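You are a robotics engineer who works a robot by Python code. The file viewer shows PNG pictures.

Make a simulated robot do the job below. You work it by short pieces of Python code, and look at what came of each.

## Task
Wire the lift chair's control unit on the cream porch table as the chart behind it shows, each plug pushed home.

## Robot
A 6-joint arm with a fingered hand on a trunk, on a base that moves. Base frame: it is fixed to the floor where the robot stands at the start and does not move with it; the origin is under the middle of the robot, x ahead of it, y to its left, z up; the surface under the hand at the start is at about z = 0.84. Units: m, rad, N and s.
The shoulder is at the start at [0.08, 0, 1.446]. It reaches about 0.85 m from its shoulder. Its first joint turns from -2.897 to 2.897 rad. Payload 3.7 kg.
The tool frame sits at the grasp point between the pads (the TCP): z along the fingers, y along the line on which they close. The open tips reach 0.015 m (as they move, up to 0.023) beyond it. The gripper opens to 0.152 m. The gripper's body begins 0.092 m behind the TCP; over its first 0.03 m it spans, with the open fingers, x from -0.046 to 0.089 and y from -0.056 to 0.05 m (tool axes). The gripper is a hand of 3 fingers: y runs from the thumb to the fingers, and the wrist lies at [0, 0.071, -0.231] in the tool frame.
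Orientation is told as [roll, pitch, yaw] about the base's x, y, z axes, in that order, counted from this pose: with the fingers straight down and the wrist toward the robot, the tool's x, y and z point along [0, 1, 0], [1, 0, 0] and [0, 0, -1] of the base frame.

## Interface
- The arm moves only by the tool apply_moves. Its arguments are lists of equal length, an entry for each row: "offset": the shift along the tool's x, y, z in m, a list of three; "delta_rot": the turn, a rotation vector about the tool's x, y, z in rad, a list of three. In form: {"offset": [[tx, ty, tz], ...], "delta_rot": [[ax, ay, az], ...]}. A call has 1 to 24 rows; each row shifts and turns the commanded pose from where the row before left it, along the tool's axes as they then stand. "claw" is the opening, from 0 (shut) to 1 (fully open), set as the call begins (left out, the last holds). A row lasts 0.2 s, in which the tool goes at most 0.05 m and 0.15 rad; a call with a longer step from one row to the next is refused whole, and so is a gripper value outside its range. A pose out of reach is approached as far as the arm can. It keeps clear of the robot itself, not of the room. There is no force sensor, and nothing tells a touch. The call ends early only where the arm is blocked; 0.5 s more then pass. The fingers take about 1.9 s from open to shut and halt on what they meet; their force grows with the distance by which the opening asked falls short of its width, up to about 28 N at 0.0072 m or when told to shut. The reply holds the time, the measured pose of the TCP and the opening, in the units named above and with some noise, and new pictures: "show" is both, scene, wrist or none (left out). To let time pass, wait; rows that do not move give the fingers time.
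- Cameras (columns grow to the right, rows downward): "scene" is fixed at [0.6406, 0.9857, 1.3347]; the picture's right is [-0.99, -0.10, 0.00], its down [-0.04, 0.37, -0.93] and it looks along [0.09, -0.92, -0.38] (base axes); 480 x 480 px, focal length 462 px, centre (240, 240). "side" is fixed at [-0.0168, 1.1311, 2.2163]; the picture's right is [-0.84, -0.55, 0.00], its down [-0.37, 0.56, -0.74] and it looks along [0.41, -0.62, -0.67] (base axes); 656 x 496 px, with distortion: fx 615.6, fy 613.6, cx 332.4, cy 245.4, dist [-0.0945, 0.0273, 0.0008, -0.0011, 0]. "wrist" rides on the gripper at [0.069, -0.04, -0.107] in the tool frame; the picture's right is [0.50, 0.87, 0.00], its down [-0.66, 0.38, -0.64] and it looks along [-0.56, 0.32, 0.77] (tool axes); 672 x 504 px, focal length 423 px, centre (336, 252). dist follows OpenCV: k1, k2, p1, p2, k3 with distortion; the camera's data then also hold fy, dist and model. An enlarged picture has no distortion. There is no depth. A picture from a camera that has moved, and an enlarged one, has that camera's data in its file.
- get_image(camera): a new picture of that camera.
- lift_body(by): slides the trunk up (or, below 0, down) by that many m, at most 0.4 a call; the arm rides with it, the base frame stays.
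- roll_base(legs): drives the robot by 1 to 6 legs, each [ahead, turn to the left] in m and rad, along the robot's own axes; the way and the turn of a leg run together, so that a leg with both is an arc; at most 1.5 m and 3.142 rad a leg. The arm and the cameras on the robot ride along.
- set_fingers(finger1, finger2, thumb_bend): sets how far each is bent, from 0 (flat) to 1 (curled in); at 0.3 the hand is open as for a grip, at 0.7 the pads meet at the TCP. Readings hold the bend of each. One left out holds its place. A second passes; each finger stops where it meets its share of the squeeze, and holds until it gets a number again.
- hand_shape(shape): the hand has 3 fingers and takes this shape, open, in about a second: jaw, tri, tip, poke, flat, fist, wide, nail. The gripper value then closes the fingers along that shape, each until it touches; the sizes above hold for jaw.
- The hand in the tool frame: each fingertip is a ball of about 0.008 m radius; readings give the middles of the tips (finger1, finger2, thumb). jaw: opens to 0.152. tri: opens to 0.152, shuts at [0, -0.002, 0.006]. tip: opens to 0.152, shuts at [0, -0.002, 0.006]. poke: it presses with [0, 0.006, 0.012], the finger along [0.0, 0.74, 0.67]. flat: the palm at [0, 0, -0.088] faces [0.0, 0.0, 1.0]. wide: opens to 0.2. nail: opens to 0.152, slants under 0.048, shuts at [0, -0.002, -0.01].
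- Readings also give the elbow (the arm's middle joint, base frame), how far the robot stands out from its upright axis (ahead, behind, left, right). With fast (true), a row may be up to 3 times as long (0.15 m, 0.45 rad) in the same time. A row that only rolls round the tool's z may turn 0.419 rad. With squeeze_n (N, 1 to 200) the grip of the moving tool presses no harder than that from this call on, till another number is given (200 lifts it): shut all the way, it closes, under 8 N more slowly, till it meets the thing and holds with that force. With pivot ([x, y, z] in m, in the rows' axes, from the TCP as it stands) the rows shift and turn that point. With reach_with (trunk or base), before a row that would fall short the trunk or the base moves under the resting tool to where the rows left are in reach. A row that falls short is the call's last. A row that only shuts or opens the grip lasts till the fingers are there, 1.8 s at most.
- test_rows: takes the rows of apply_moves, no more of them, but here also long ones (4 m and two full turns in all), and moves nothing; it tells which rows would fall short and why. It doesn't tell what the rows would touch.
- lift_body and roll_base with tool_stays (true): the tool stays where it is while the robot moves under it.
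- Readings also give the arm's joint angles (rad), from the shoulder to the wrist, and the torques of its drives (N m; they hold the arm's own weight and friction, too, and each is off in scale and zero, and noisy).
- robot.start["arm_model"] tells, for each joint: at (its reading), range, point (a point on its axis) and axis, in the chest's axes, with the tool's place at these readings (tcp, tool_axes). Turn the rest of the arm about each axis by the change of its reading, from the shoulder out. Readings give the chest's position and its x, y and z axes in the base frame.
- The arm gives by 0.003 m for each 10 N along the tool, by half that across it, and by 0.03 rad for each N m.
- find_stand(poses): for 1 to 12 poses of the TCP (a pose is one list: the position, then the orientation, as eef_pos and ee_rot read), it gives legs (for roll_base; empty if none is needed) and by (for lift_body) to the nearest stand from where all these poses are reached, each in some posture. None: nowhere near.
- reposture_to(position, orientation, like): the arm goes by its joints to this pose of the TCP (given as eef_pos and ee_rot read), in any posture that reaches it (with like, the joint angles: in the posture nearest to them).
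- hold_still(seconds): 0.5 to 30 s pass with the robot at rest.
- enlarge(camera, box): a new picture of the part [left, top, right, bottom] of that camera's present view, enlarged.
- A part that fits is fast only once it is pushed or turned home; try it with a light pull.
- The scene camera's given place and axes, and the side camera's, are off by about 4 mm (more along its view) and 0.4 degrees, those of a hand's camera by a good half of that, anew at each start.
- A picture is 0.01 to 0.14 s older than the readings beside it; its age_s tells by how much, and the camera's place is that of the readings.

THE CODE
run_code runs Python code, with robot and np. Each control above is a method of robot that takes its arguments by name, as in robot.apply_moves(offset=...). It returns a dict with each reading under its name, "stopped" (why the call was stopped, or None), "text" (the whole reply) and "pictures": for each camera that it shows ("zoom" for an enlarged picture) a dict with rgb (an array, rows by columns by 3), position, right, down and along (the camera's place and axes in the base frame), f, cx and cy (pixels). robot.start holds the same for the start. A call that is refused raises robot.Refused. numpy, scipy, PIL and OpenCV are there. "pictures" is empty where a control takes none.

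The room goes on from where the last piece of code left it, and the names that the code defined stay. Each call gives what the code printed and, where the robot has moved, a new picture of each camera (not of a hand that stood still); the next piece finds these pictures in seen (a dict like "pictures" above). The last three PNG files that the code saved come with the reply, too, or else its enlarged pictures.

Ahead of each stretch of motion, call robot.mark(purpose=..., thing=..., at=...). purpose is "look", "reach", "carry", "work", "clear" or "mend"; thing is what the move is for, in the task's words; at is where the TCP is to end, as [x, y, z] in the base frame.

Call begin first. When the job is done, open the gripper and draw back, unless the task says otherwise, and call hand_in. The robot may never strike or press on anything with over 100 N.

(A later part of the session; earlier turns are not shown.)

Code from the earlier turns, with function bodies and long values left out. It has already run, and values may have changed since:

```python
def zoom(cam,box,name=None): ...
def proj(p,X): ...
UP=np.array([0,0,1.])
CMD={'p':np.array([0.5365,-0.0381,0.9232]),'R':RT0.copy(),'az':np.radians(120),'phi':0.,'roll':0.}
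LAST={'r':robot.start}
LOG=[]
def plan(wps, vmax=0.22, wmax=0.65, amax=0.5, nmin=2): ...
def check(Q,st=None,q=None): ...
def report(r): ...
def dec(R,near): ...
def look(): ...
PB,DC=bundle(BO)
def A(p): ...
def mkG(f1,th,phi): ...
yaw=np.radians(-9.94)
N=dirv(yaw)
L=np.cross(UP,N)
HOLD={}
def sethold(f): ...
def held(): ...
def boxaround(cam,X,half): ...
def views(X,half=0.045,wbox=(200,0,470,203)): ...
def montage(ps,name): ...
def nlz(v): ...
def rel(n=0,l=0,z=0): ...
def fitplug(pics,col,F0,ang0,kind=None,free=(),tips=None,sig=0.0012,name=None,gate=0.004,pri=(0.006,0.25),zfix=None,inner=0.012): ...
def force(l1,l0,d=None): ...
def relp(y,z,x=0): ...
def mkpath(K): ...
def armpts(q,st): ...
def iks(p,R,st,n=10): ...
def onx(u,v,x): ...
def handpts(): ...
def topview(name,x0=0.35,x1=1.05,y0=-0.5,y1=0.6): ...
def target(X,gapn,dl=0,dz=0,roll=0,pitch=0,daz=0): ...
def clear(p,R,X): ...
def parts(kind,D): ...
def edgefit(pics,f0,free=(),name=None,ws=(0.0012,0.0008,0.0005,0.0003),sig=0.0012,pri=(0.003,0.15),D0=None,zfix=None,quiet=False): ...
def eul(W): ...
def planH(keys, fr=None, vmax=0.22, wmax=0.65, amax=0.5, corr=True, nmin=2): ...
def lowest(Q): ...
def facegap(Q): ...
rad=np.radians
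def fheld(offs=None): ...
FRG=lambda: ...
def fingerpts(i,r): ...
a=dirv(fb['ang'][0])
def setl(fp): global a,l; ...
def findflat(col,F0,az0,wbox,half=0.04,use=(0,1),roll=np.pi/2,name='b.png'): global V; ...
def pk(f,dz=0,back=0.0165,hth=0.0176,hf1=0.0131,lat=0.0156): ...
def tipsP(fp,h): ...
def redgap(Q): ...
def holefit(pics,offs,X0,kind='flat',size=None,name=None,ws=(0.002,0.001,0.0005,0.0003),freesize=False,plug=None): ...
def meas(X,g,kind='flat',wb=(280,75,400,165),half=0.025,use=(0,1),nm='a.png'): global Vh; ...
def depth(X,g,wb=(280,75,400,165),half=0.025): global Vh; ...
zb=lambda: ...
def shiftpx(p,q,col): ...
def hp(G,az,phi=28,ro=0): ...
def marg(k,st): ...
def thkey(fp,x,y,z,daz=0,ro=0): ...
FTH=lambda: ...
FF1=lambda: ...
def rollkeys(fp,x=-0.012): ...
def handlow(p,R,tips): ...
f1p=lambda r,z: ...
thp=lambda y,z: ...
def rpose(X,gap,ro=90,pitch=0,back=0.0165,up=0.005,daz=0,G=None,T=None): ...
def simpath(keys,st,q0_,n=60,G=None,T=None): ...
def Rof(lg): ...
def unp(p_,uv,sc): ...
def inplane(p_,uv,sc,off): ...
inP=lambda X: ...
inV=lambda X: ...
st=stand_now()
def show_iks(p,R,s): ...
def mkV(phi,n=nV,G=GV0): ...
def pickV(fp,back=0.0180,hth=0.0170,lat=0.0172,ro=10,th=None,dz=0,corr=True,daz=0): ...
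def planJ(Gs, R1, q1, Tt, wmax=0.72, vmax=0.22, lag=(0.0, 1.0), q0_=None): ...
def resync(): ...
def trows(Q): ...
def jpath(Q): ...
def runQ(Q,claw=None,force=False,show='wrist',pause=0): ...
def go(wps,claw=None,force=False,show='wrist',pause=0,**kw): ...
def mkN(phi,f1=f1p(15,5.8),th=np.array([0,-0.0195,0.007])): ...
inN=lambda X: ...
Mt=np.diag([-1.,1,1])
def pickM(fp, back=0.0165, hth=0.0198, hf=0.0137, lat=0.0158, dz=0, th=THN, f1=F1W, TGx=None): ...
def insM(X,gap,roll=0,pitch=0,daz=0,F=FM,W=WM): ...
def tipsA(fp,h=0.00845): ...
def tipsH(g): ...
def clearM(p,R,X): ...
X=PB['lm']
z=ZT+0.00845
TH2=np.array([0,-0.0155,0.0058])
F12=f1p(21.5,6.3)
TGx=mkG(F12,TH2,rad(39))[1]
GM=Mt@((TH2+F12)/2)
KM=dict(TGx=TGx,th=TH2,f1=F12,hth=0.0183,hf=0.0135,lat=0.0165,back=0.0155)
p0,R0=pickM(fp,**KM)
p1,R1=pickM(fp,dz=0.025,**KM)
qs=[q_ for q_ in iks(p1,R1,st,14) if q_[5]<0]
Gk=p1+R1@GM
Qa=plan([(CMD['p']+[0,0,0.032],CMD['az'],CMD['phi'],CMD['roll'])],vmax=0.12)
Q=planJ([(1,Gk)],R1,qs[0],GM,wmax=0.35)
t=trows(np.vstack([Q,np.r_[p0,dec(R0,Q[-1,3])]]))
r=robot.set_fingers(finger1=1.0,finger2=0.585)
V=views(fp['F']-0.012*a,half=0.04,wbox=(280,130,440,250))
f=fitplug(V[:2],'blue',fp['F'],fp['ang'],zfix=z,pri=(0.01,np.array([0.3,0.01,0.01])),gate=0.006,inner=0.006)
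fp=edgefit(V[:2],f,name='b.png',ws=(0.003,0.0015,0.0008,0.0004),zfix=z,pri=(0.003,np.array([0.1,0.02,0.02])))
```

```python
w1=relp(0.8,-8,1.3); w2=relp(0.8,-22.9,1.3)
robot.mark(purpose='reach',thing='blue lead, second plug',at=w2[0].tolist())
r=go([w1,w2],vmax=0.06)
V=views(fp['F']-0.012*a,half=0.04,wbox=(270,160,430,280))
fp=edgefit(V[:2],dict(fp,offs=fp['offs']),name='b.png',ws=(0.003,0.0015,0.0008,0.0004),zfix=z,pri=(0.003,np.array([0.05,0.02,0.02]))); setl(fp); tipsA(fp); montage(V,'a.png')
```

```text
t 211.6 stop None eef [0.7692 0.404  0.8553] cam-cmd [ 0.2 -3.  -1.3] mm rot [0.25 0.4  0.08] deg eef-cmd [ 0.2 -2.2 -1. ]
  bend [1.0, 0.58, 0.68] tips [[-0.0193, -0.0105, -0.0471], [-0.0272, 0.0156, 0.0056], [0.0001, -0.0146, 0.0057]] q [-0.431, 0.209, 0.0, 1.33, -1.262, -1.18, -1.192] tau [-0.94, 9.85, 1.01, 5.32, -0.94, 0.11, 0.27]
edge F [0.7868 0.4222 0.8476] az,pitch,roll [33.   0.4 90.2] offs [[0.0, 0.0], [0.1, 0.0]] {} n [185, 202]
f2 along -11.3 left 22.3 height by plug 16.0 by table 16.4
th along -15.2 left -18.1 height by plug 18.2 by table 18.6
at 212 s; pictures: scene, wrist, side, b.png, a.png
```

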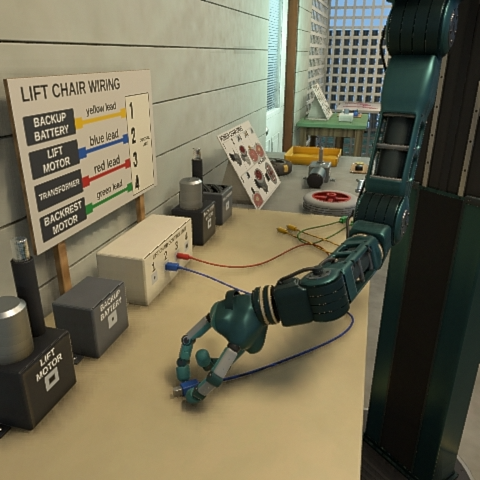

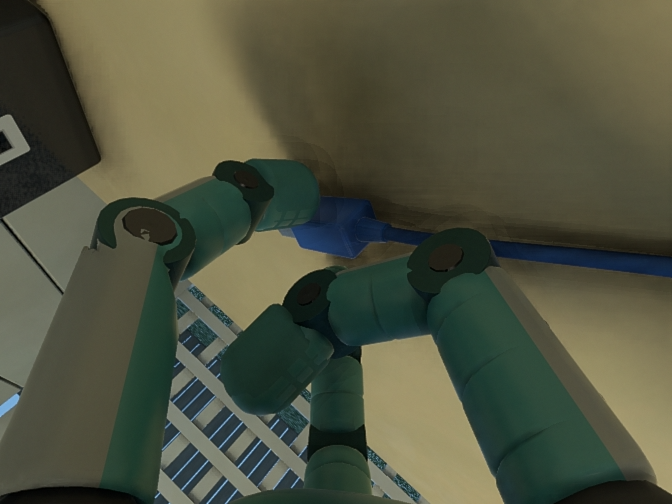

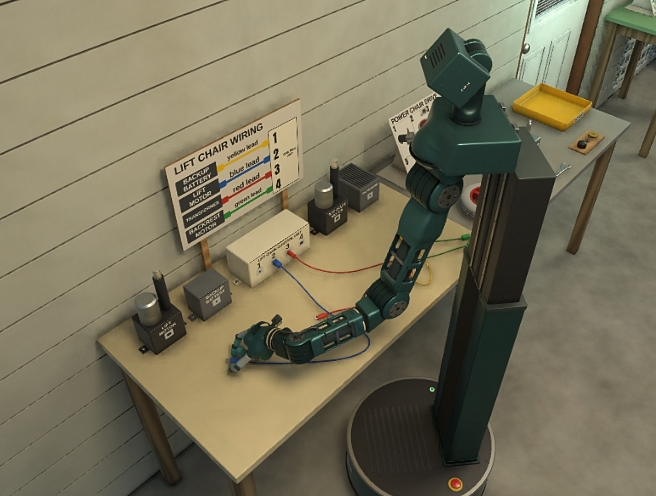

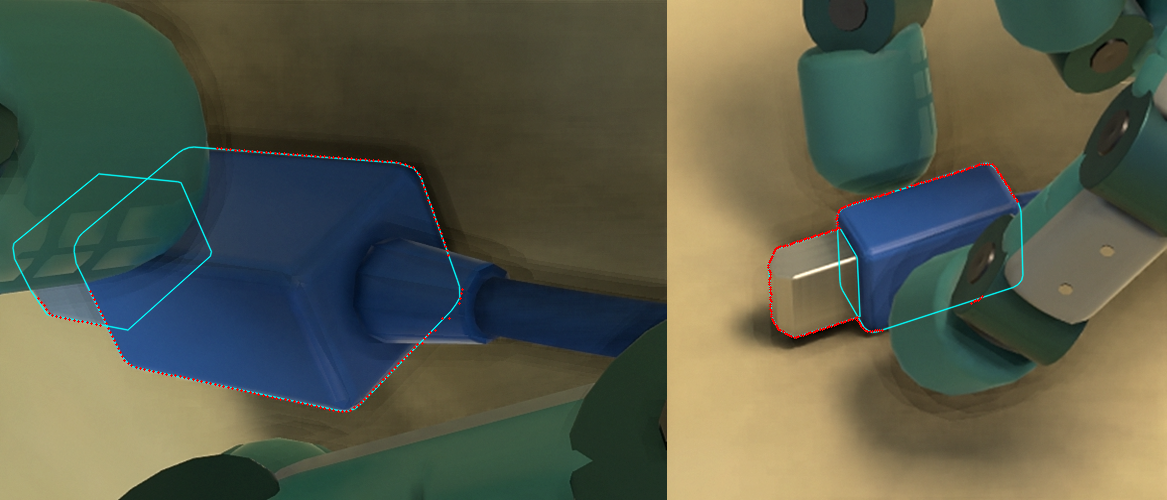

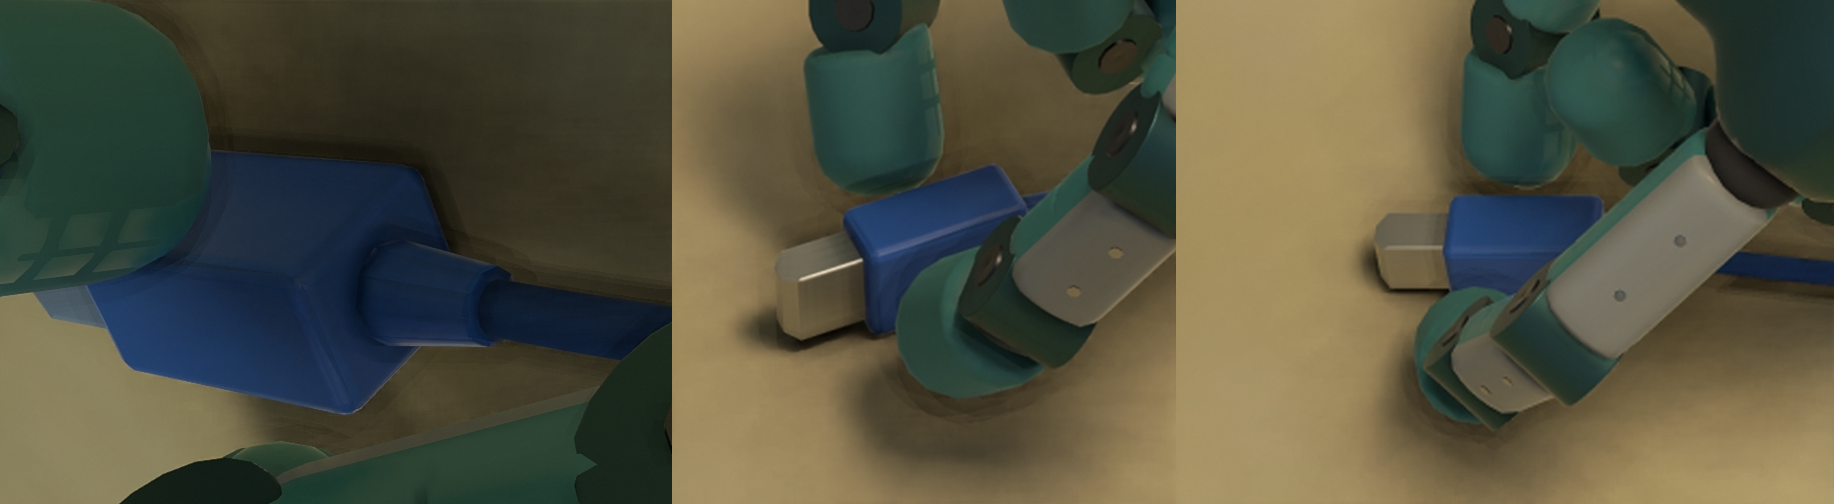

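```python
r=robot.set_fingers(finger2=0.715); report(r); look()
V=views(fp['F']-0.012*a,half=0.04,wbox=(250,140,430,275)); tipsA(fp)
g=fitplug(V,'blue',fp['F'],[fp['ang'][0]+rad(18),0,rad(86)],pri=(0.005,np.array([0.2,0.2,0.2])),gate=0.005,inner=0.006)
g=edgefit(V,g,name='b.png'); tipsH(g); sethold(g); print(HOLD['W'].round(3),HOLD['F'])
for ro,pt in ((180,0),(177,-3),(176,-6)):
    p,R=insM(PB['lm'],-0.008,ro,pt,F=HOLD['F'],W=HOLD['W']); print(ro,pt,clearM(p,R,PB['lm']),show_iks(p,R,st)[:1])
```

```text
t 212.8 stop None eef [0.7689 0.4042 0.8557] eef-cmd [-0.1 -2.  -0.6]
  bend [1.0, 0.68, 0.34] tips [[-0.019, -0.0113, -0.0476], [-0.0095, 0.0053, 0.0071], [0.0004, -0.0199, 0.008]] q [-0.431, 0.209, 0.0, 1.332, -1.26, -1.18, -1.194] tau [-0.01, 8.46, 0.99, 5.5, -0.96, -0.02, 0.15]
cam-cmd [-0.1 -2.7 -0.8] rot [0.28 0.4  0.1 ]
f2 along -17.1 left 3.4 height by plug 12.4 by table 12.9
th along -11.6 left -22.3 height by plug 19.2 by table 19.6
fit F [0.7875 0.4177 0.8497] az,pitch,roll [54.3  0.8 83.3] offs [[0.0, -0.0], [0.4, -1.3], [-0.5, -0.2]] {} n [143, 184, 119] ok True
edge F [0.7879 0.4189 0.8483] az,pitch,roll [54.6  0.2 81.9] offs [[-0.0, 0.0], [-0.2, 0.3], [-0.9, 0.6]] {} n [173, 156, 142]
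f2 [-12.6   4.9 -11.7] over table 12.9
th [-16.9   8.   14.9] over table 19.6
[[-0.83  -0.474  0.293]
 [-0.137 -0.337 -0.932]
 [ 0.541 -0.813  0.215]] [-0.0142 -0.0057  0.0205]
180 0 knuckle/palm 4.3 cam -1.8 wrist 115.4 hand-face 30.3 [([0.03, 0.55, 0.8, -0.14, -0.66, -0.25], 0.76)]
177 -3 knuckle/palm 10.4 cam 11.2 wrist 133.0 hand-face 31.8 [([0.03, 0.57, 0.84, -0.12, -0.79, -0.28], 0.8)]
176 -6 knuckle/palm 14.7 cam 21.4 wrist 144.3 hand-face 33.1 [([0.04, 0.59, 0.85, -0.07, -0.86, -0.31], 0.81)]
at 213 s; pictures: scene, wrist, side, b.png
```

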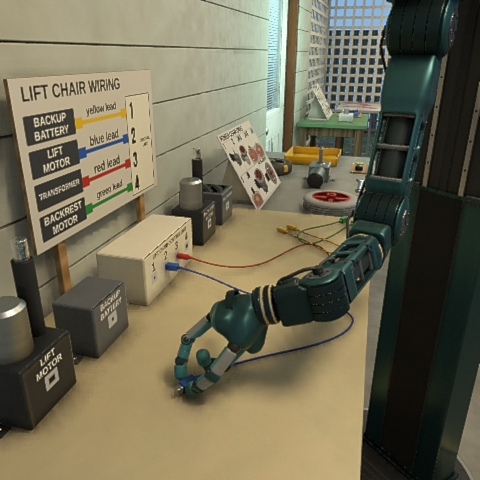

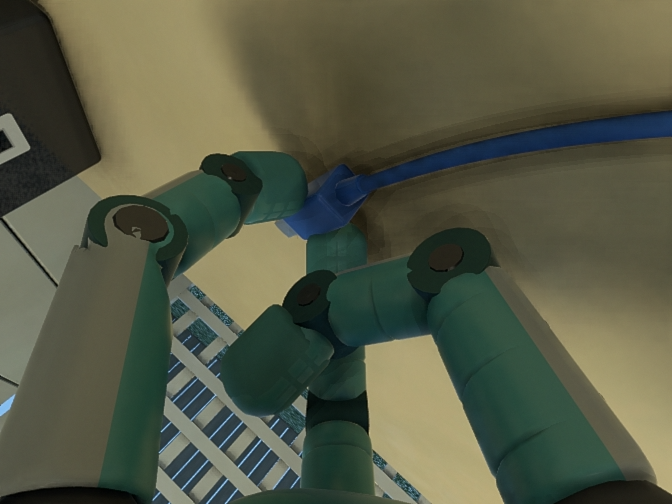

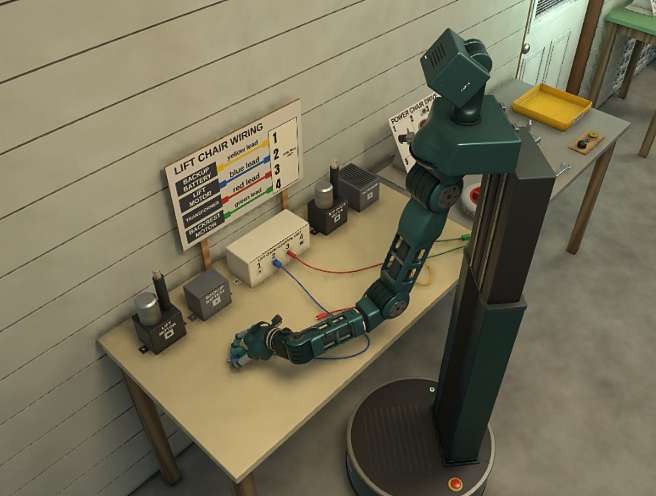

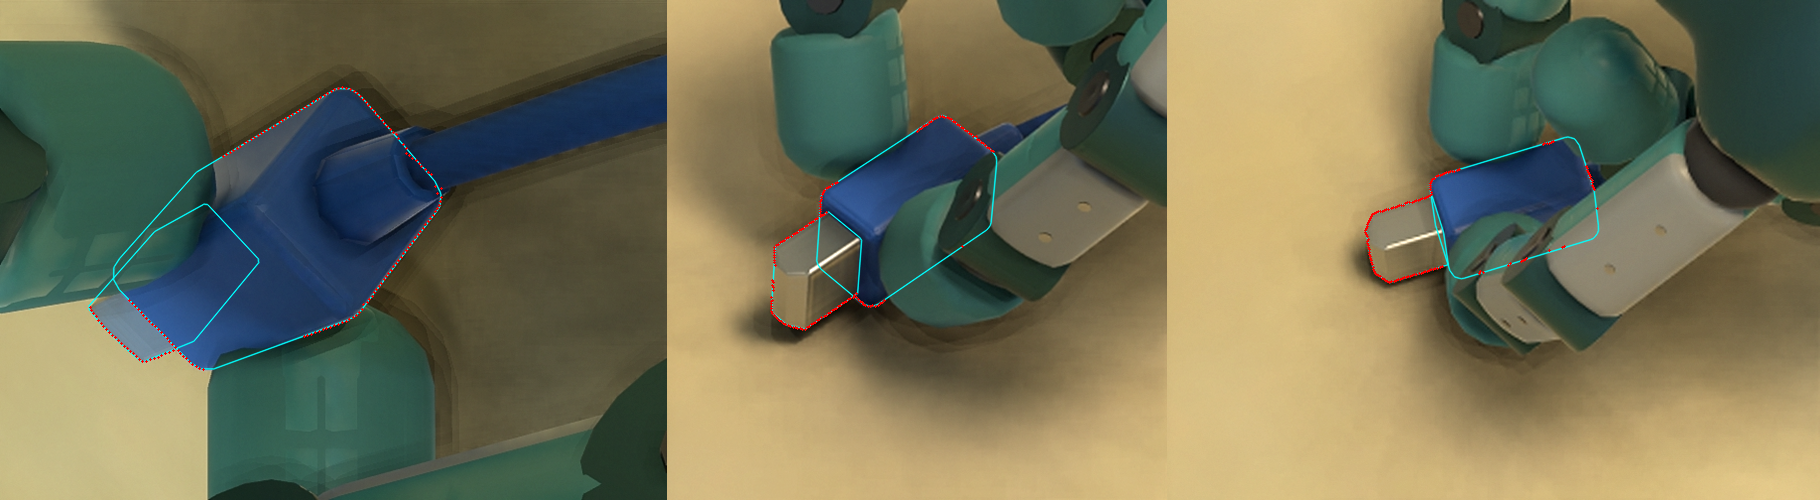

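```python
F_,an=held(); tip=F_+0.013*(LAST['R']@HOLD['W'])[:,0]
Q=planH([(tip+[0.008,0.003,0.032],an[0]-rad(4),an[1],an[2]+rad(4)),(X-0.065*N-0.004*L+0.022*UP,rad(10),rad(-2),rad(150)),(X-0.012*N+0.005*UP,yaw,rad(-3),rad(177))],vmax=0.2,wmax=0.72,corr=False)
t=trows(Q); print(check(Q),(lowest(Q)*1000).round(),(facegap(Q)*1000).round(),t['text']); assert 'every row' in t['text']
robot.mark(purpose='carry',thing='blue lead, plug to the lift motor',at=Q[-1,:3].tolist())
r=runQ(Q)
Vh=views(X-0.015*N,half=0.03,wbox=(230,150,400,278))
g=edgefit(Vh,fheld(g['offs']),ws=(0.003,0.0015,0.0008,0.0004),sig=0.003,name='b.png'); tipsH(g); print(nlz(X-g['tip']))
```

```text
{'n': 17, 'margin': 0.529, 'err': 0.0, 'jump': 0.13, 'q': array([ 0.  ,  0.5 ,  0.98, -0.13, -0.87, -0.25])} [67. 89. 94. 95. 93. 91. 87. 83. 78. 72. 66. 58. 50. 40. 29. 19. 15.] [154. 146. 134. 124. 115. 107. 100.  94.  89.  84.  80.  76.  71.  66.
  59.  54.  52.] every row is in reach
fingertips at the last pose, as now bent (base frame): [[0.9, 0.415, 0.908], [0.928, 0.466, 0.904], [0.922, 0.462, 0.879]]
t 216.7 stop None eef [0.9169 0.4639 0.8995] cam-cmd [-0.1 -0.4 -1.6] mm rot [ 0.22 -0.01 -0.05] deg eef-cmd [-1.  -2.  -1.2]
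  bend [1.0, 0.68, 0.34] tips [[-0.019, -0.0113, -0.0476], [-0.0095, 0.0053, 0.0071], [0.0004, -0.0199, 0.008]] q [-0.003, 0.492, 0.0, 0.997, -0.134, -0.871, -0.25] tau [-0.48, 13.81, 0.92, 5.76, -0.14, 0.7, 0.16]
edge F [0.9419 0.4698 0.892 ] az,pitch,roll [ -8.2  -2.8 176.3] offs [[-0.0, 0.0], [-2.0, -0.6], [-2.6, -0.6]] {} n [142, 156, 145]
f2 [-12.5   5.5 -11.6] over table 65.8
th [-17.   8.  15.] over table 39.7
[12.2788 -0.7068 -3.4766]
at 217 s; pictures: scene, wrist, side, b.png
```

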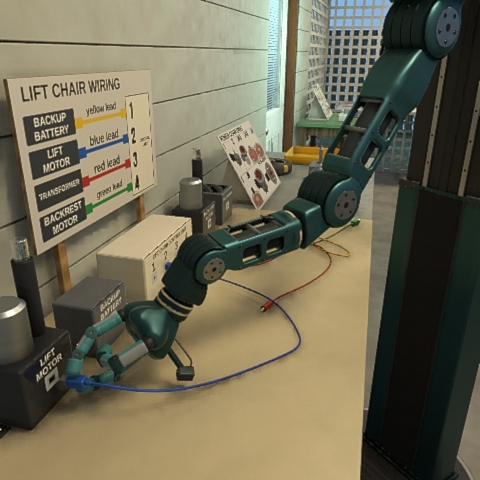

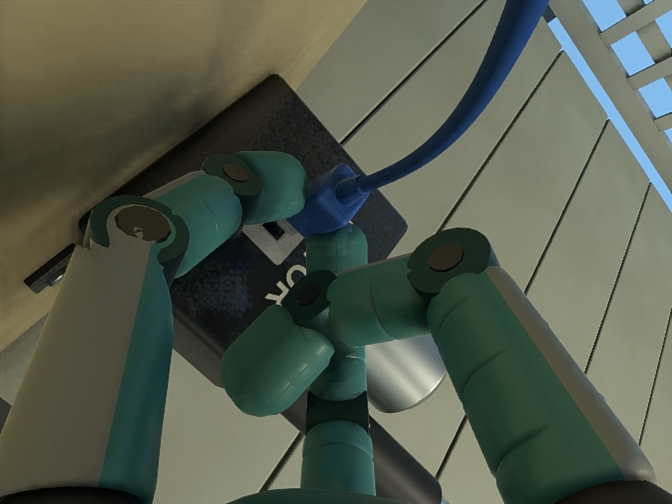

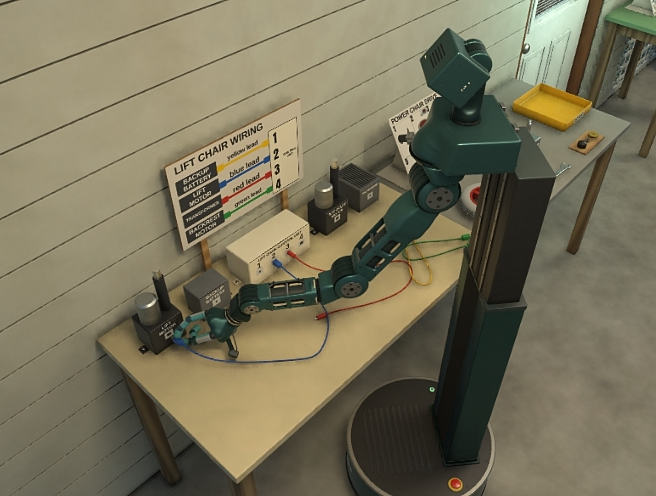

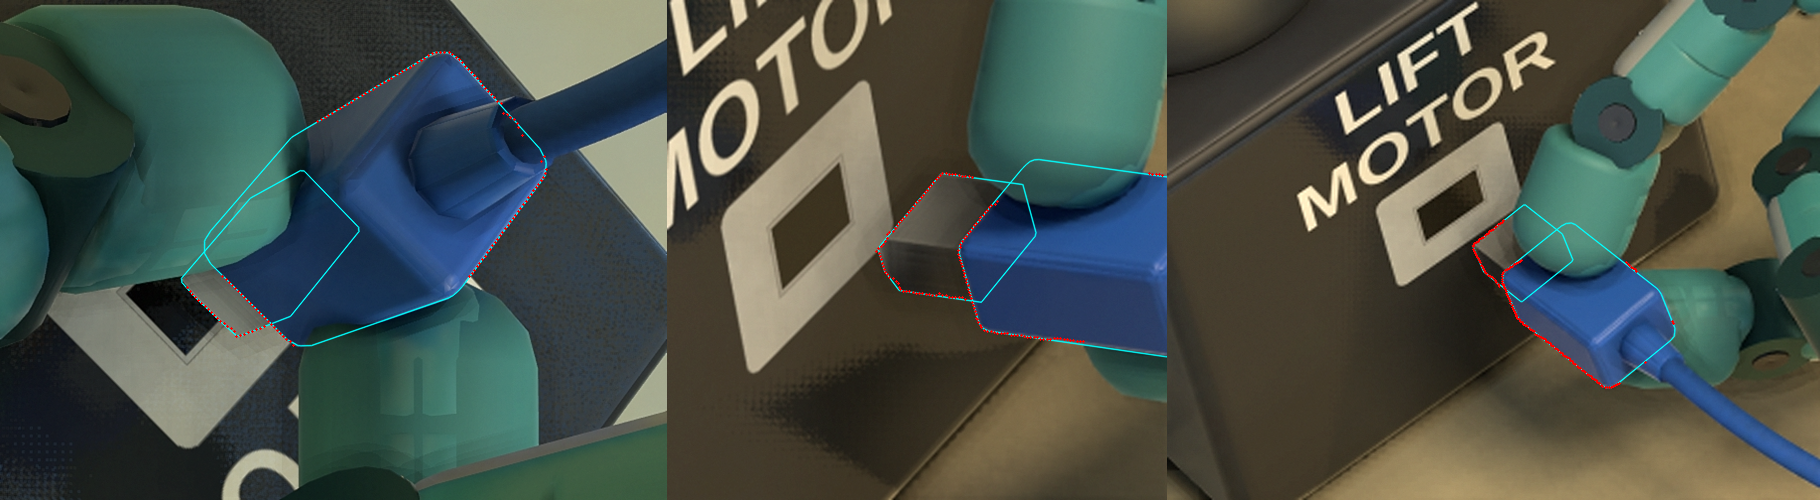

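```python
sethold(g)
S_=holefit(Vh,g['offs'],X-0.002*N+0.0005*UP,kind='flat',size=(0.00653,0.00457),plug=g,name='a.png'); print('all',nlz(S_-g['tip']).round(2))
S2=holefit(Vh[1:],g['offs'][1:],S_,kind='flat',size=(0.00653,0.00457),plug=g); print('scene+side',nlz(S2-g['tip']).round(2))
```

```text
hole [0.9673 0.4674 0.8906] size [13.    9.06] n [20, 56, 56]
all [12.44  1.68 -0.79]
hole [0.9672 0.4676 0.8907] size [12.95  9.02] n [56, 56]
scene+side [12.33  1.77 -0.7 ]
at 217 s; pictures: a.png
```

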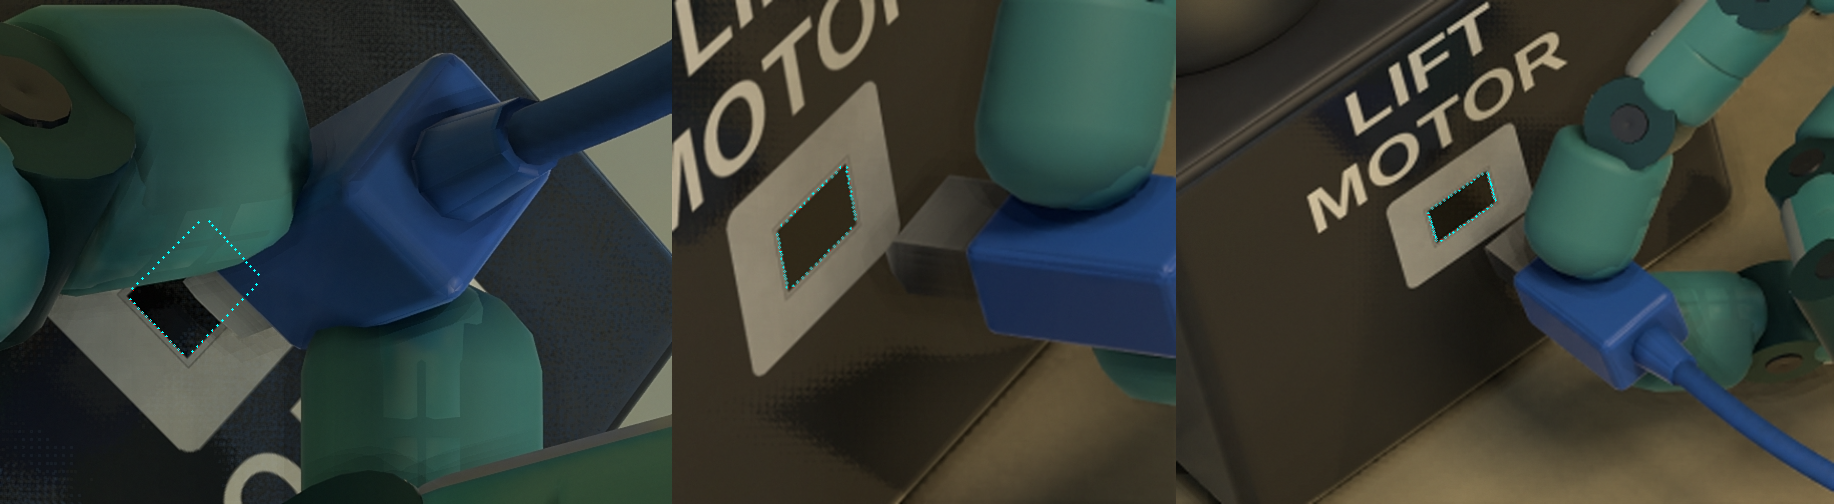

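```python
Q=planH([(S_-0.002*N,yaw,rad(-2.5),rad(177.5))],vmax=0.03,wmax=0.2,nmin=3); print((lowest(Q)*1000).round())
robot.mark(purpose='work',thing='blue plug into the lift motor socket',at=(Q[-1,:3]+0.010*N).tolist())
r=runQ(Q); REF=LOG[-1]
g,S_=meas(S_,g,wb=(230,150,400,278),use=(0,1,2)); tipsH(g)
```

```text
[15. 14. 13.]
t 217.6 stop None eef [0.9267 0.465  0.8978] cam-cmd [-2.6 -1.5 -2.4] mm rot [-0.1   0.19  0.07] deg eef-cmd [-1.6 -1.7 -1.8]
  bend [1.0, 0.68, 0.34] tips [[-0.019, -0.0113, -0.0476], [-0.0095, 0.0053, 0.0071], [0.0004, -0.0199, 0.008]] q [-0.003, 0.524, 0.0, 0.922, -0.155, -0.819, -0.199] tau [-0.38, 13.72, 1.43, 6.51, -0.19, 0.68, 0.34]
edge F [0.9501 0.4691 0.8903] az,pitch,roll [ -9.6  -2.6 177.2] offs [[0.0, -0.0], [-0.1, -2.0], [-0.4, -1.3]] {} n [141, 162, 139]
hole [0.9658 0.4659 0.891 ] size [12.97  9.04] n [21, 42, 37]
hole - tip [ 3.08 -0.46  1.38]
f2 [-12.5   5.5 -11.6] over table 64.0
th [-17.1   8.   15. ] over table 37.8
at 218 s; pictures: scene, wrist, side, b.png, a.png
```

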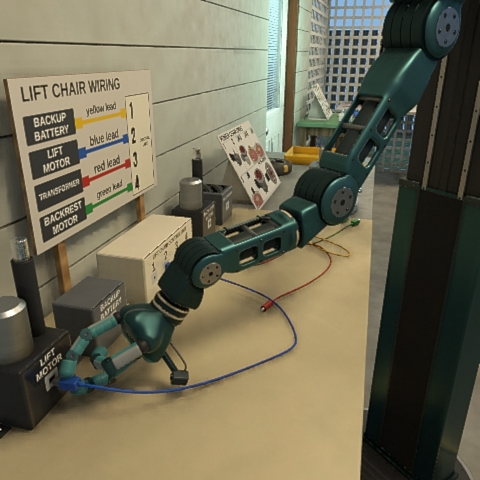

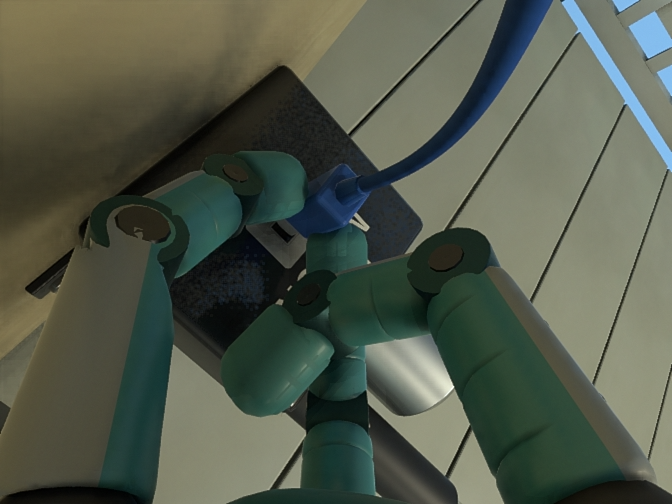

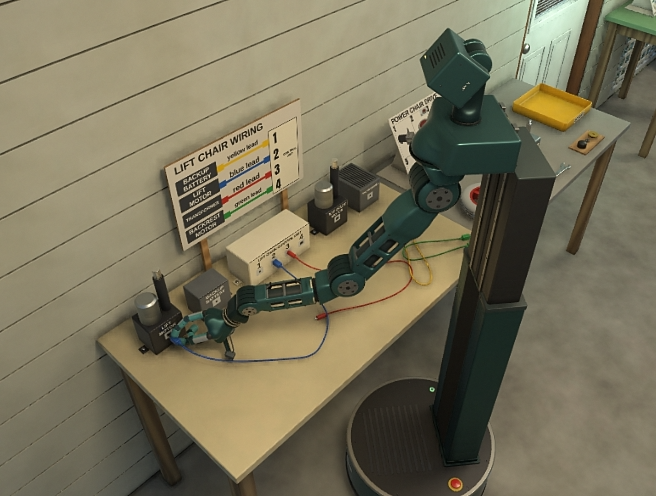

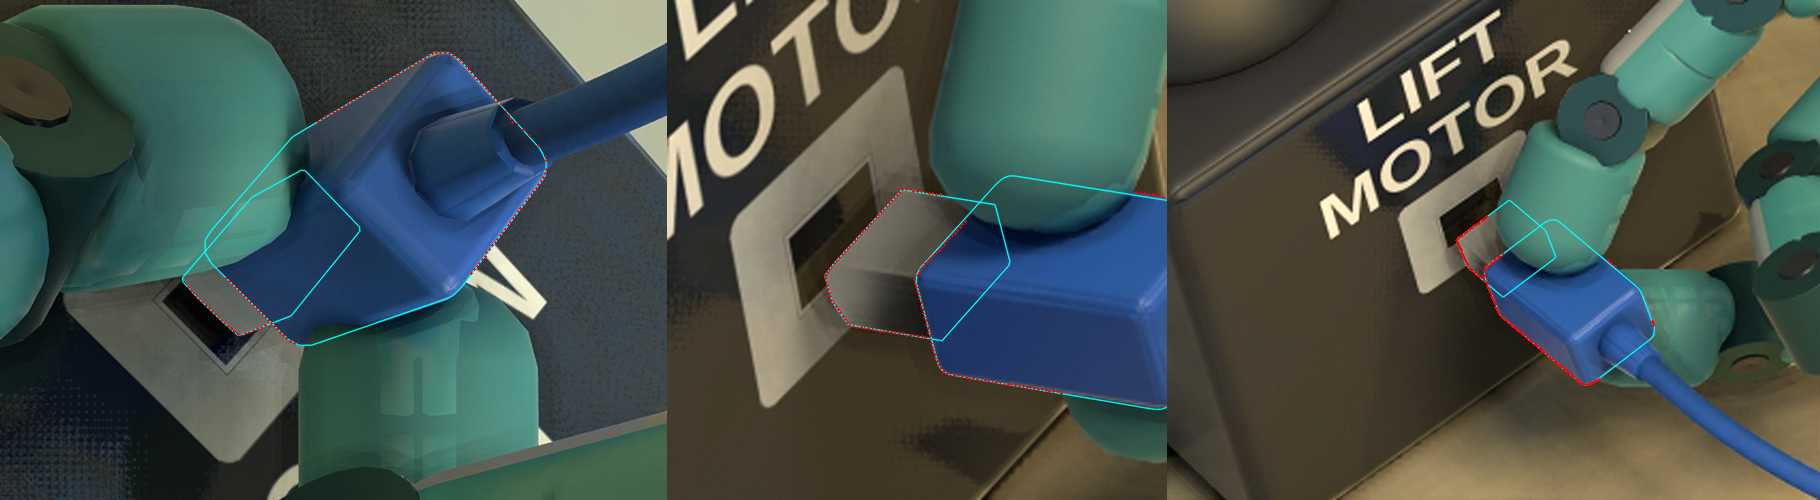

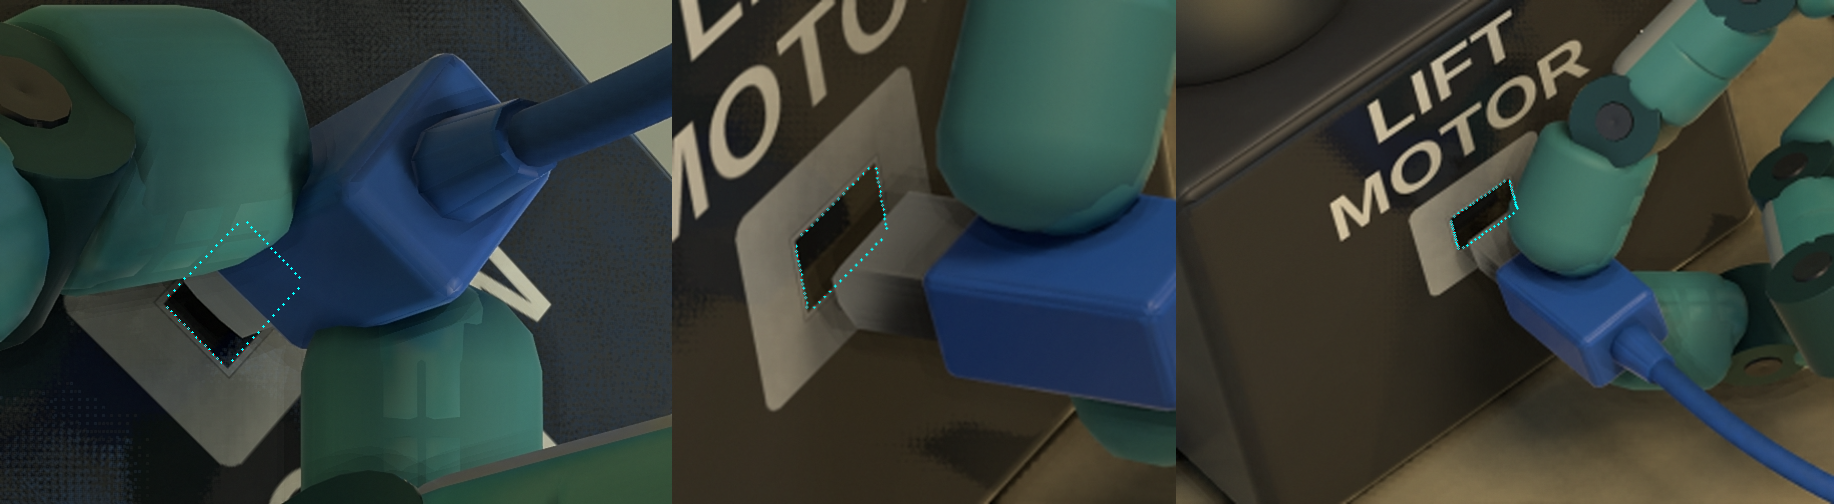

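```python
r=go([rel(2,-0.4,1.3),rel(11.5,-0.4,1.2)],vmax=0.02); force(LOG[-1],REF)
def meas2(S_,g,wb,half=0.025):
    global Vh
    Vh=[zoom('wrist',wb),zoom('scene',boxaround('scene',S_-0.012*N,half)),zoom('side',boxaround('side',S_-0.012*N,half))]; montage(Vh,'a.png')
meas2(S_,g,(230,150,400,278))
```

```text
t 218.9 stop None eef [0.9356 0.4632 0.8994] cam-cmd [-3.7  0.8 -1.7] mm rot [-0.    0.15  0.19] deg eef-cmd [-4.  -1.2 -1.4]
  bend [1.0, 0.7, 0.34] tips [[-0.019, -0.0113, -0.0476], [-0.007, 0.0035, 0.0068], [-0.0005, -0.0208, 0.0086]] q [0.014, 0.557, 0.0, 0.866, -0.14, -0.794, -0.223] tau [3.22, 15.56, 0.94, 5.94, -0.45, 0.86, 0.56]
dtau [ 3.6   1.84 -0.57 -0.26  0.18  0.22] per N along n [ 0.506  0.323  0.141 -0.076  0.066  0.08 ] F(n,l,z) [ 9.3  5.7 -5.5] n only 4.0
at 219 s; pictures: scene, wrist, side, a.png
```

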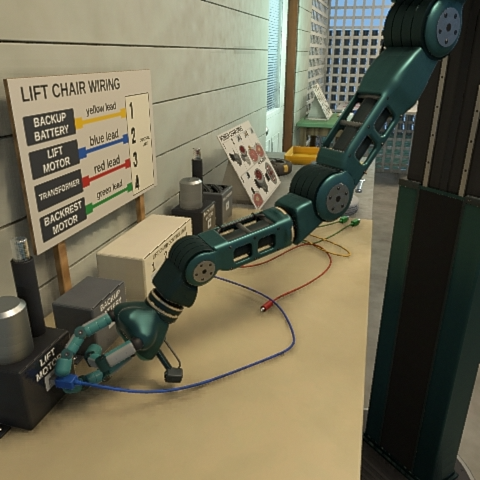

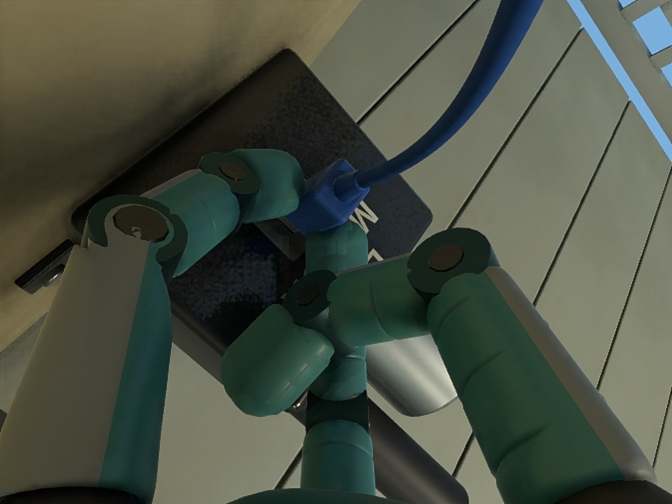

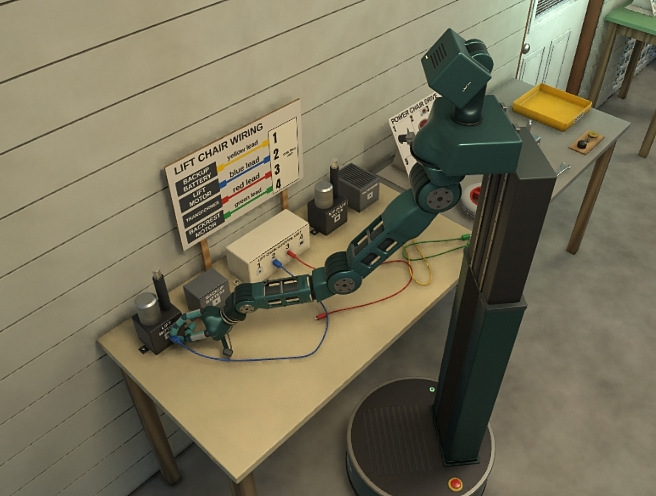

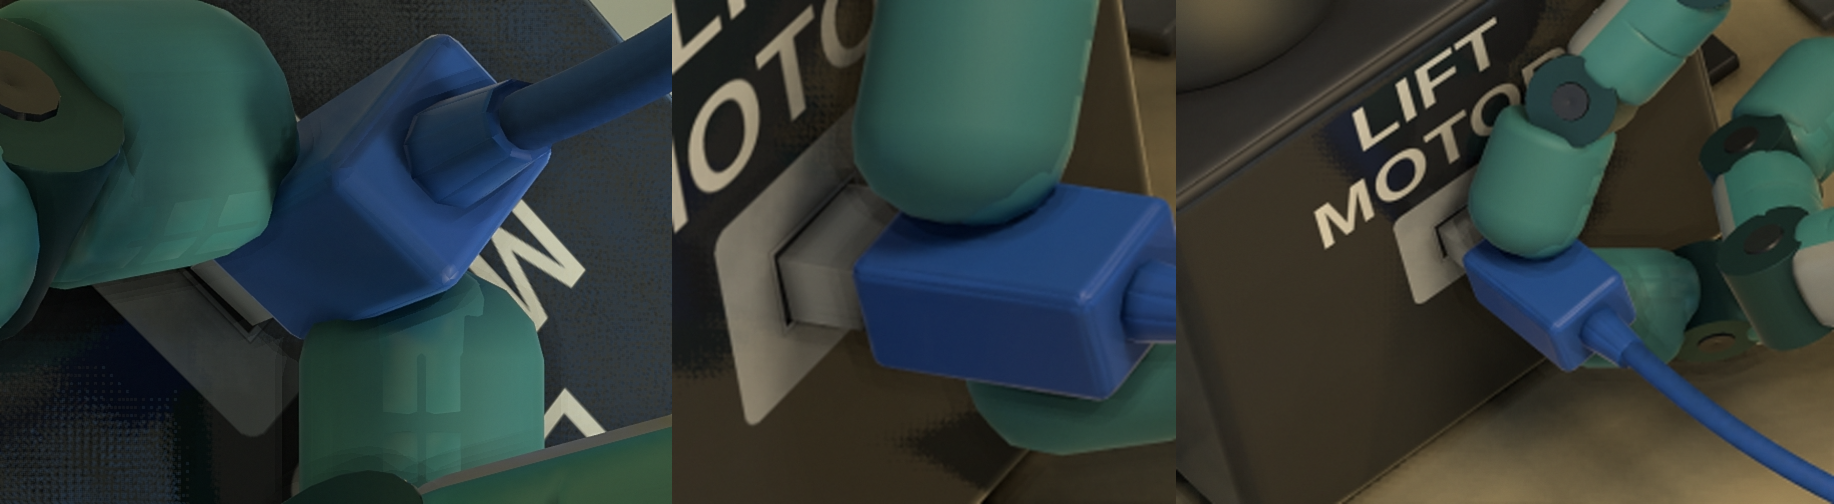

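```python
def inscene(Xw,offs,i=1):
    p=A(Vh[i]); return Xw-offs[i][0]*p['right']-offs[i][1]*p['down']
def gapof(g_,Ssc,i=1):
    p=A(Vh[i]); u=np.array(proj(p,inscene(g_['F'],g_['offs'],i))); ds=np.arange(-0.004,0.03,0.0001); e=[np.linalg.norm(np.array(proj(p,Ssc-d*N))-u) for d in ds]; j=int(np.argmin(e)); return round(ds[j]*1000,1),round(e[j]/p['f']*((Ssc-p['position'])@p['along'])*1000,1)
Ssc=inscene(S_,g['offs']); 
g2=edgefit(Vh,fheld(g['offs']),ws=(0.002,0.0012,0.0006,0.0003),sig=0.003,name='b.png'); print('gap, off-axis',gapof(g2,Ssc)); tipsH(g2)
r=go([rel(4.5,0,0)],vmax=0.02); force(LOG[-1],REF)
meas2(S_,g,(230,150,400,278))
sethold(g2); g2=edgefit(Vh,fheld(g2['offs']),ws=(0.002,0.0012,0.0006,0.0003),sig=0.003,name='b.png'); print('gap, off-axis',gapof(g2,Ssc)); tipsH(g2)
```

```text
edge F [0.9568 0.4688 0.8911] az,pitch,roll [ -7.6  -1.3 177.4] offs [[0.0, -0.0], [4.5, 0.1], [2.0, 2.5]] {} n [147, 163, 131]
gap, off-axis (np.float64(3.2), np.float64(0.2))
f2 [-11.1   4.  -10.9] over table 63.7
th [-13.1   7.1  14.1] over table 39.0
t 219.7 stop None eef [0.9433 0.4614 0.8998] cam-cmd [ 0.2 -0.8 -2.5] mm rot [-0.03  0.3   0.11] deg eef-cmd [-0.7 -2.2 -1. ]
  bend [1.0, 0.71, 0.34] tips [[-0.019, -0.0113, -0.0476], [-0.0061, 0.0045, 0.0048], [0.0009, -0.0199, 0.008]] q [0.024, 0.571, 0.0, 0.84, -0.136, -0.78, -0.23] tau [0.36, 15.87, 1.24, 6.09, -0.28, 1.1, 0.38]
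dtau [ 0.74  2.15 -0.42 -0.09  0.42  0.04] per N along n [ 0.504  0.327  0.145 -0.073  0.068  0.08 ] F(n,l,z) [ 9.5 10.3 -7.2] n only 1.8
edge F [0.958  0.4689 0.8909] az,pitch,roll [ -7.   -2.7 176.1] offs [[0.0, 0.0], [2.8, 0.8], [1.2, 1.9]] {} n [109, 126, 109]
gap, off-axis (np.float64(3.6), np.float64(0.9))
f2 [ -6.    6.4 -11.2] over table 64.1
th [-7.1  7.7 14.4] over table 38.8
at 220 s; pictures: scene, wrist, side, a.png, b.png
```

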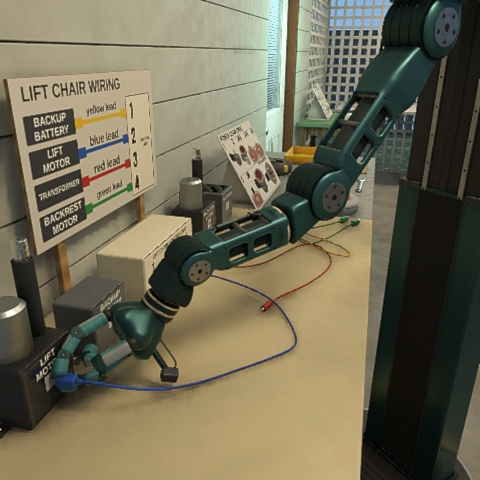

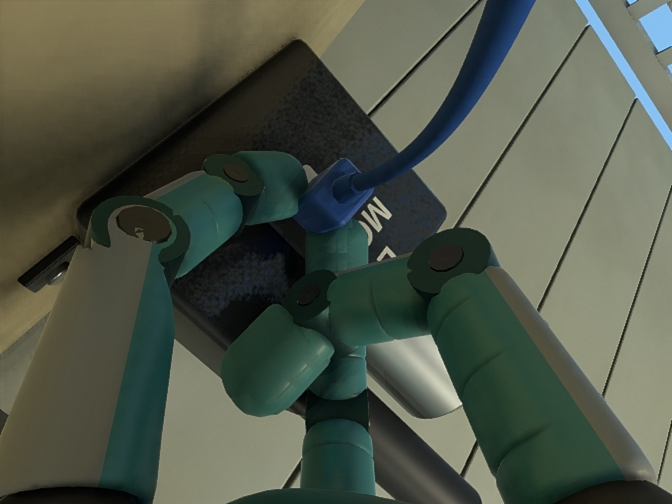

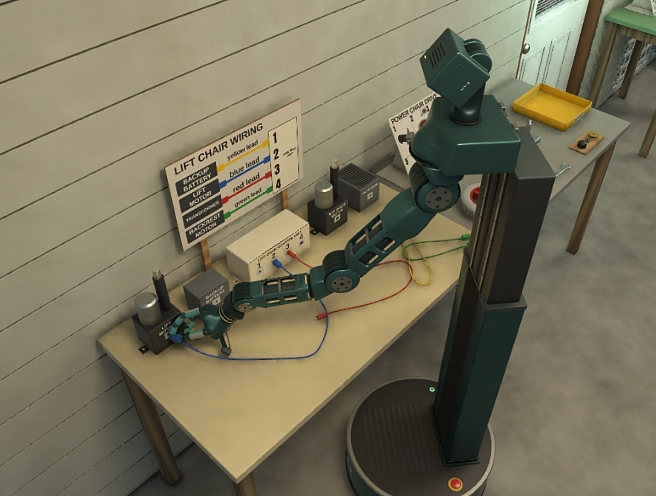

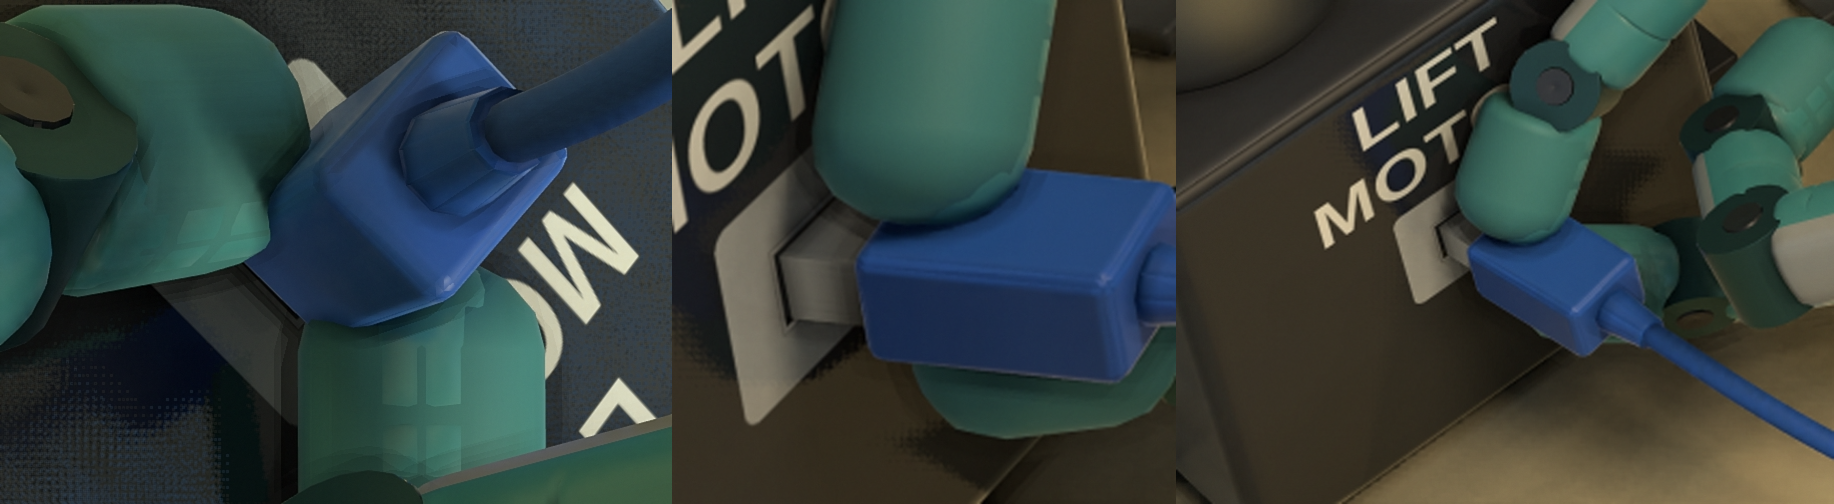

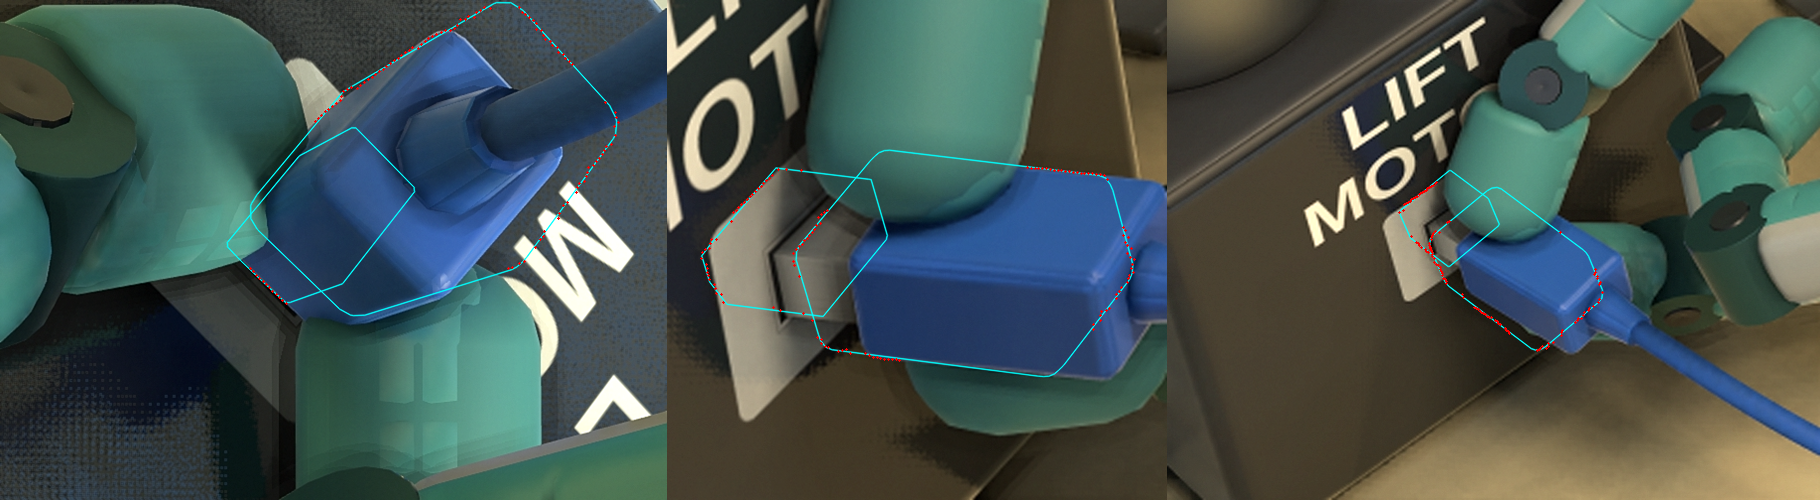

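```python
Vh=[zoom('wrist',(230,140,410,275)),zoom('scene',boxaround('scene',S_-0.022*N,0.03)),zoom('side',boxaround('side',S_-0.022*N,0.03))]
f=fitplug(Vh,'blue',S_-0.010*N,[yaw,rad(-4),rad(177)],pri=(0.004,np.array([0.1,0.1,0.1])),gate=0.004,inner=0.005)
g2=edgefit(Vh,f,name='b.png',ws=(0.0008,0.0005,0.0003)); print('gap, off-axis',gapof(g2,Ssc)); tipsH(g2)
S3=holefit(Vh,g2['offs'],g2['F']+0.010*N,kind='flat',size=(0.00653,0.00457),plug=None,name='a.png'); print(nlz(S3-g2['F']))
```

```text
fit F [0.9548 0.47   0.8924] az,pitch,roll [  0.3   1.7 177.5] offs [[-0.0, 0.0], [1.0, -0.3], [-1.1, 1.8]] {} n [154, 155, 130] ok True
edge F [0.9549 0.4697 0.8924] az,pitch,roll [ -0.5   1.6 179.5] offs [[0.0, -0.0], [1.0, -0.5], [-1.1, 1.6]] {} n [121, 121, 139]
gap, off-axis (np.float64(8.4), np.float64(0.9))
f2 [ -2.7   5.9 -10.4] over table 64.1
th [-6.   8.3 14.8] over table 38.8
hole [0.9626 0.4697 0.8925] size [13.06  9.12] n [0, 26, 23]
[7.5037 1.3325 0.1558]
at 220 s; pictures: b.png, a.png
```

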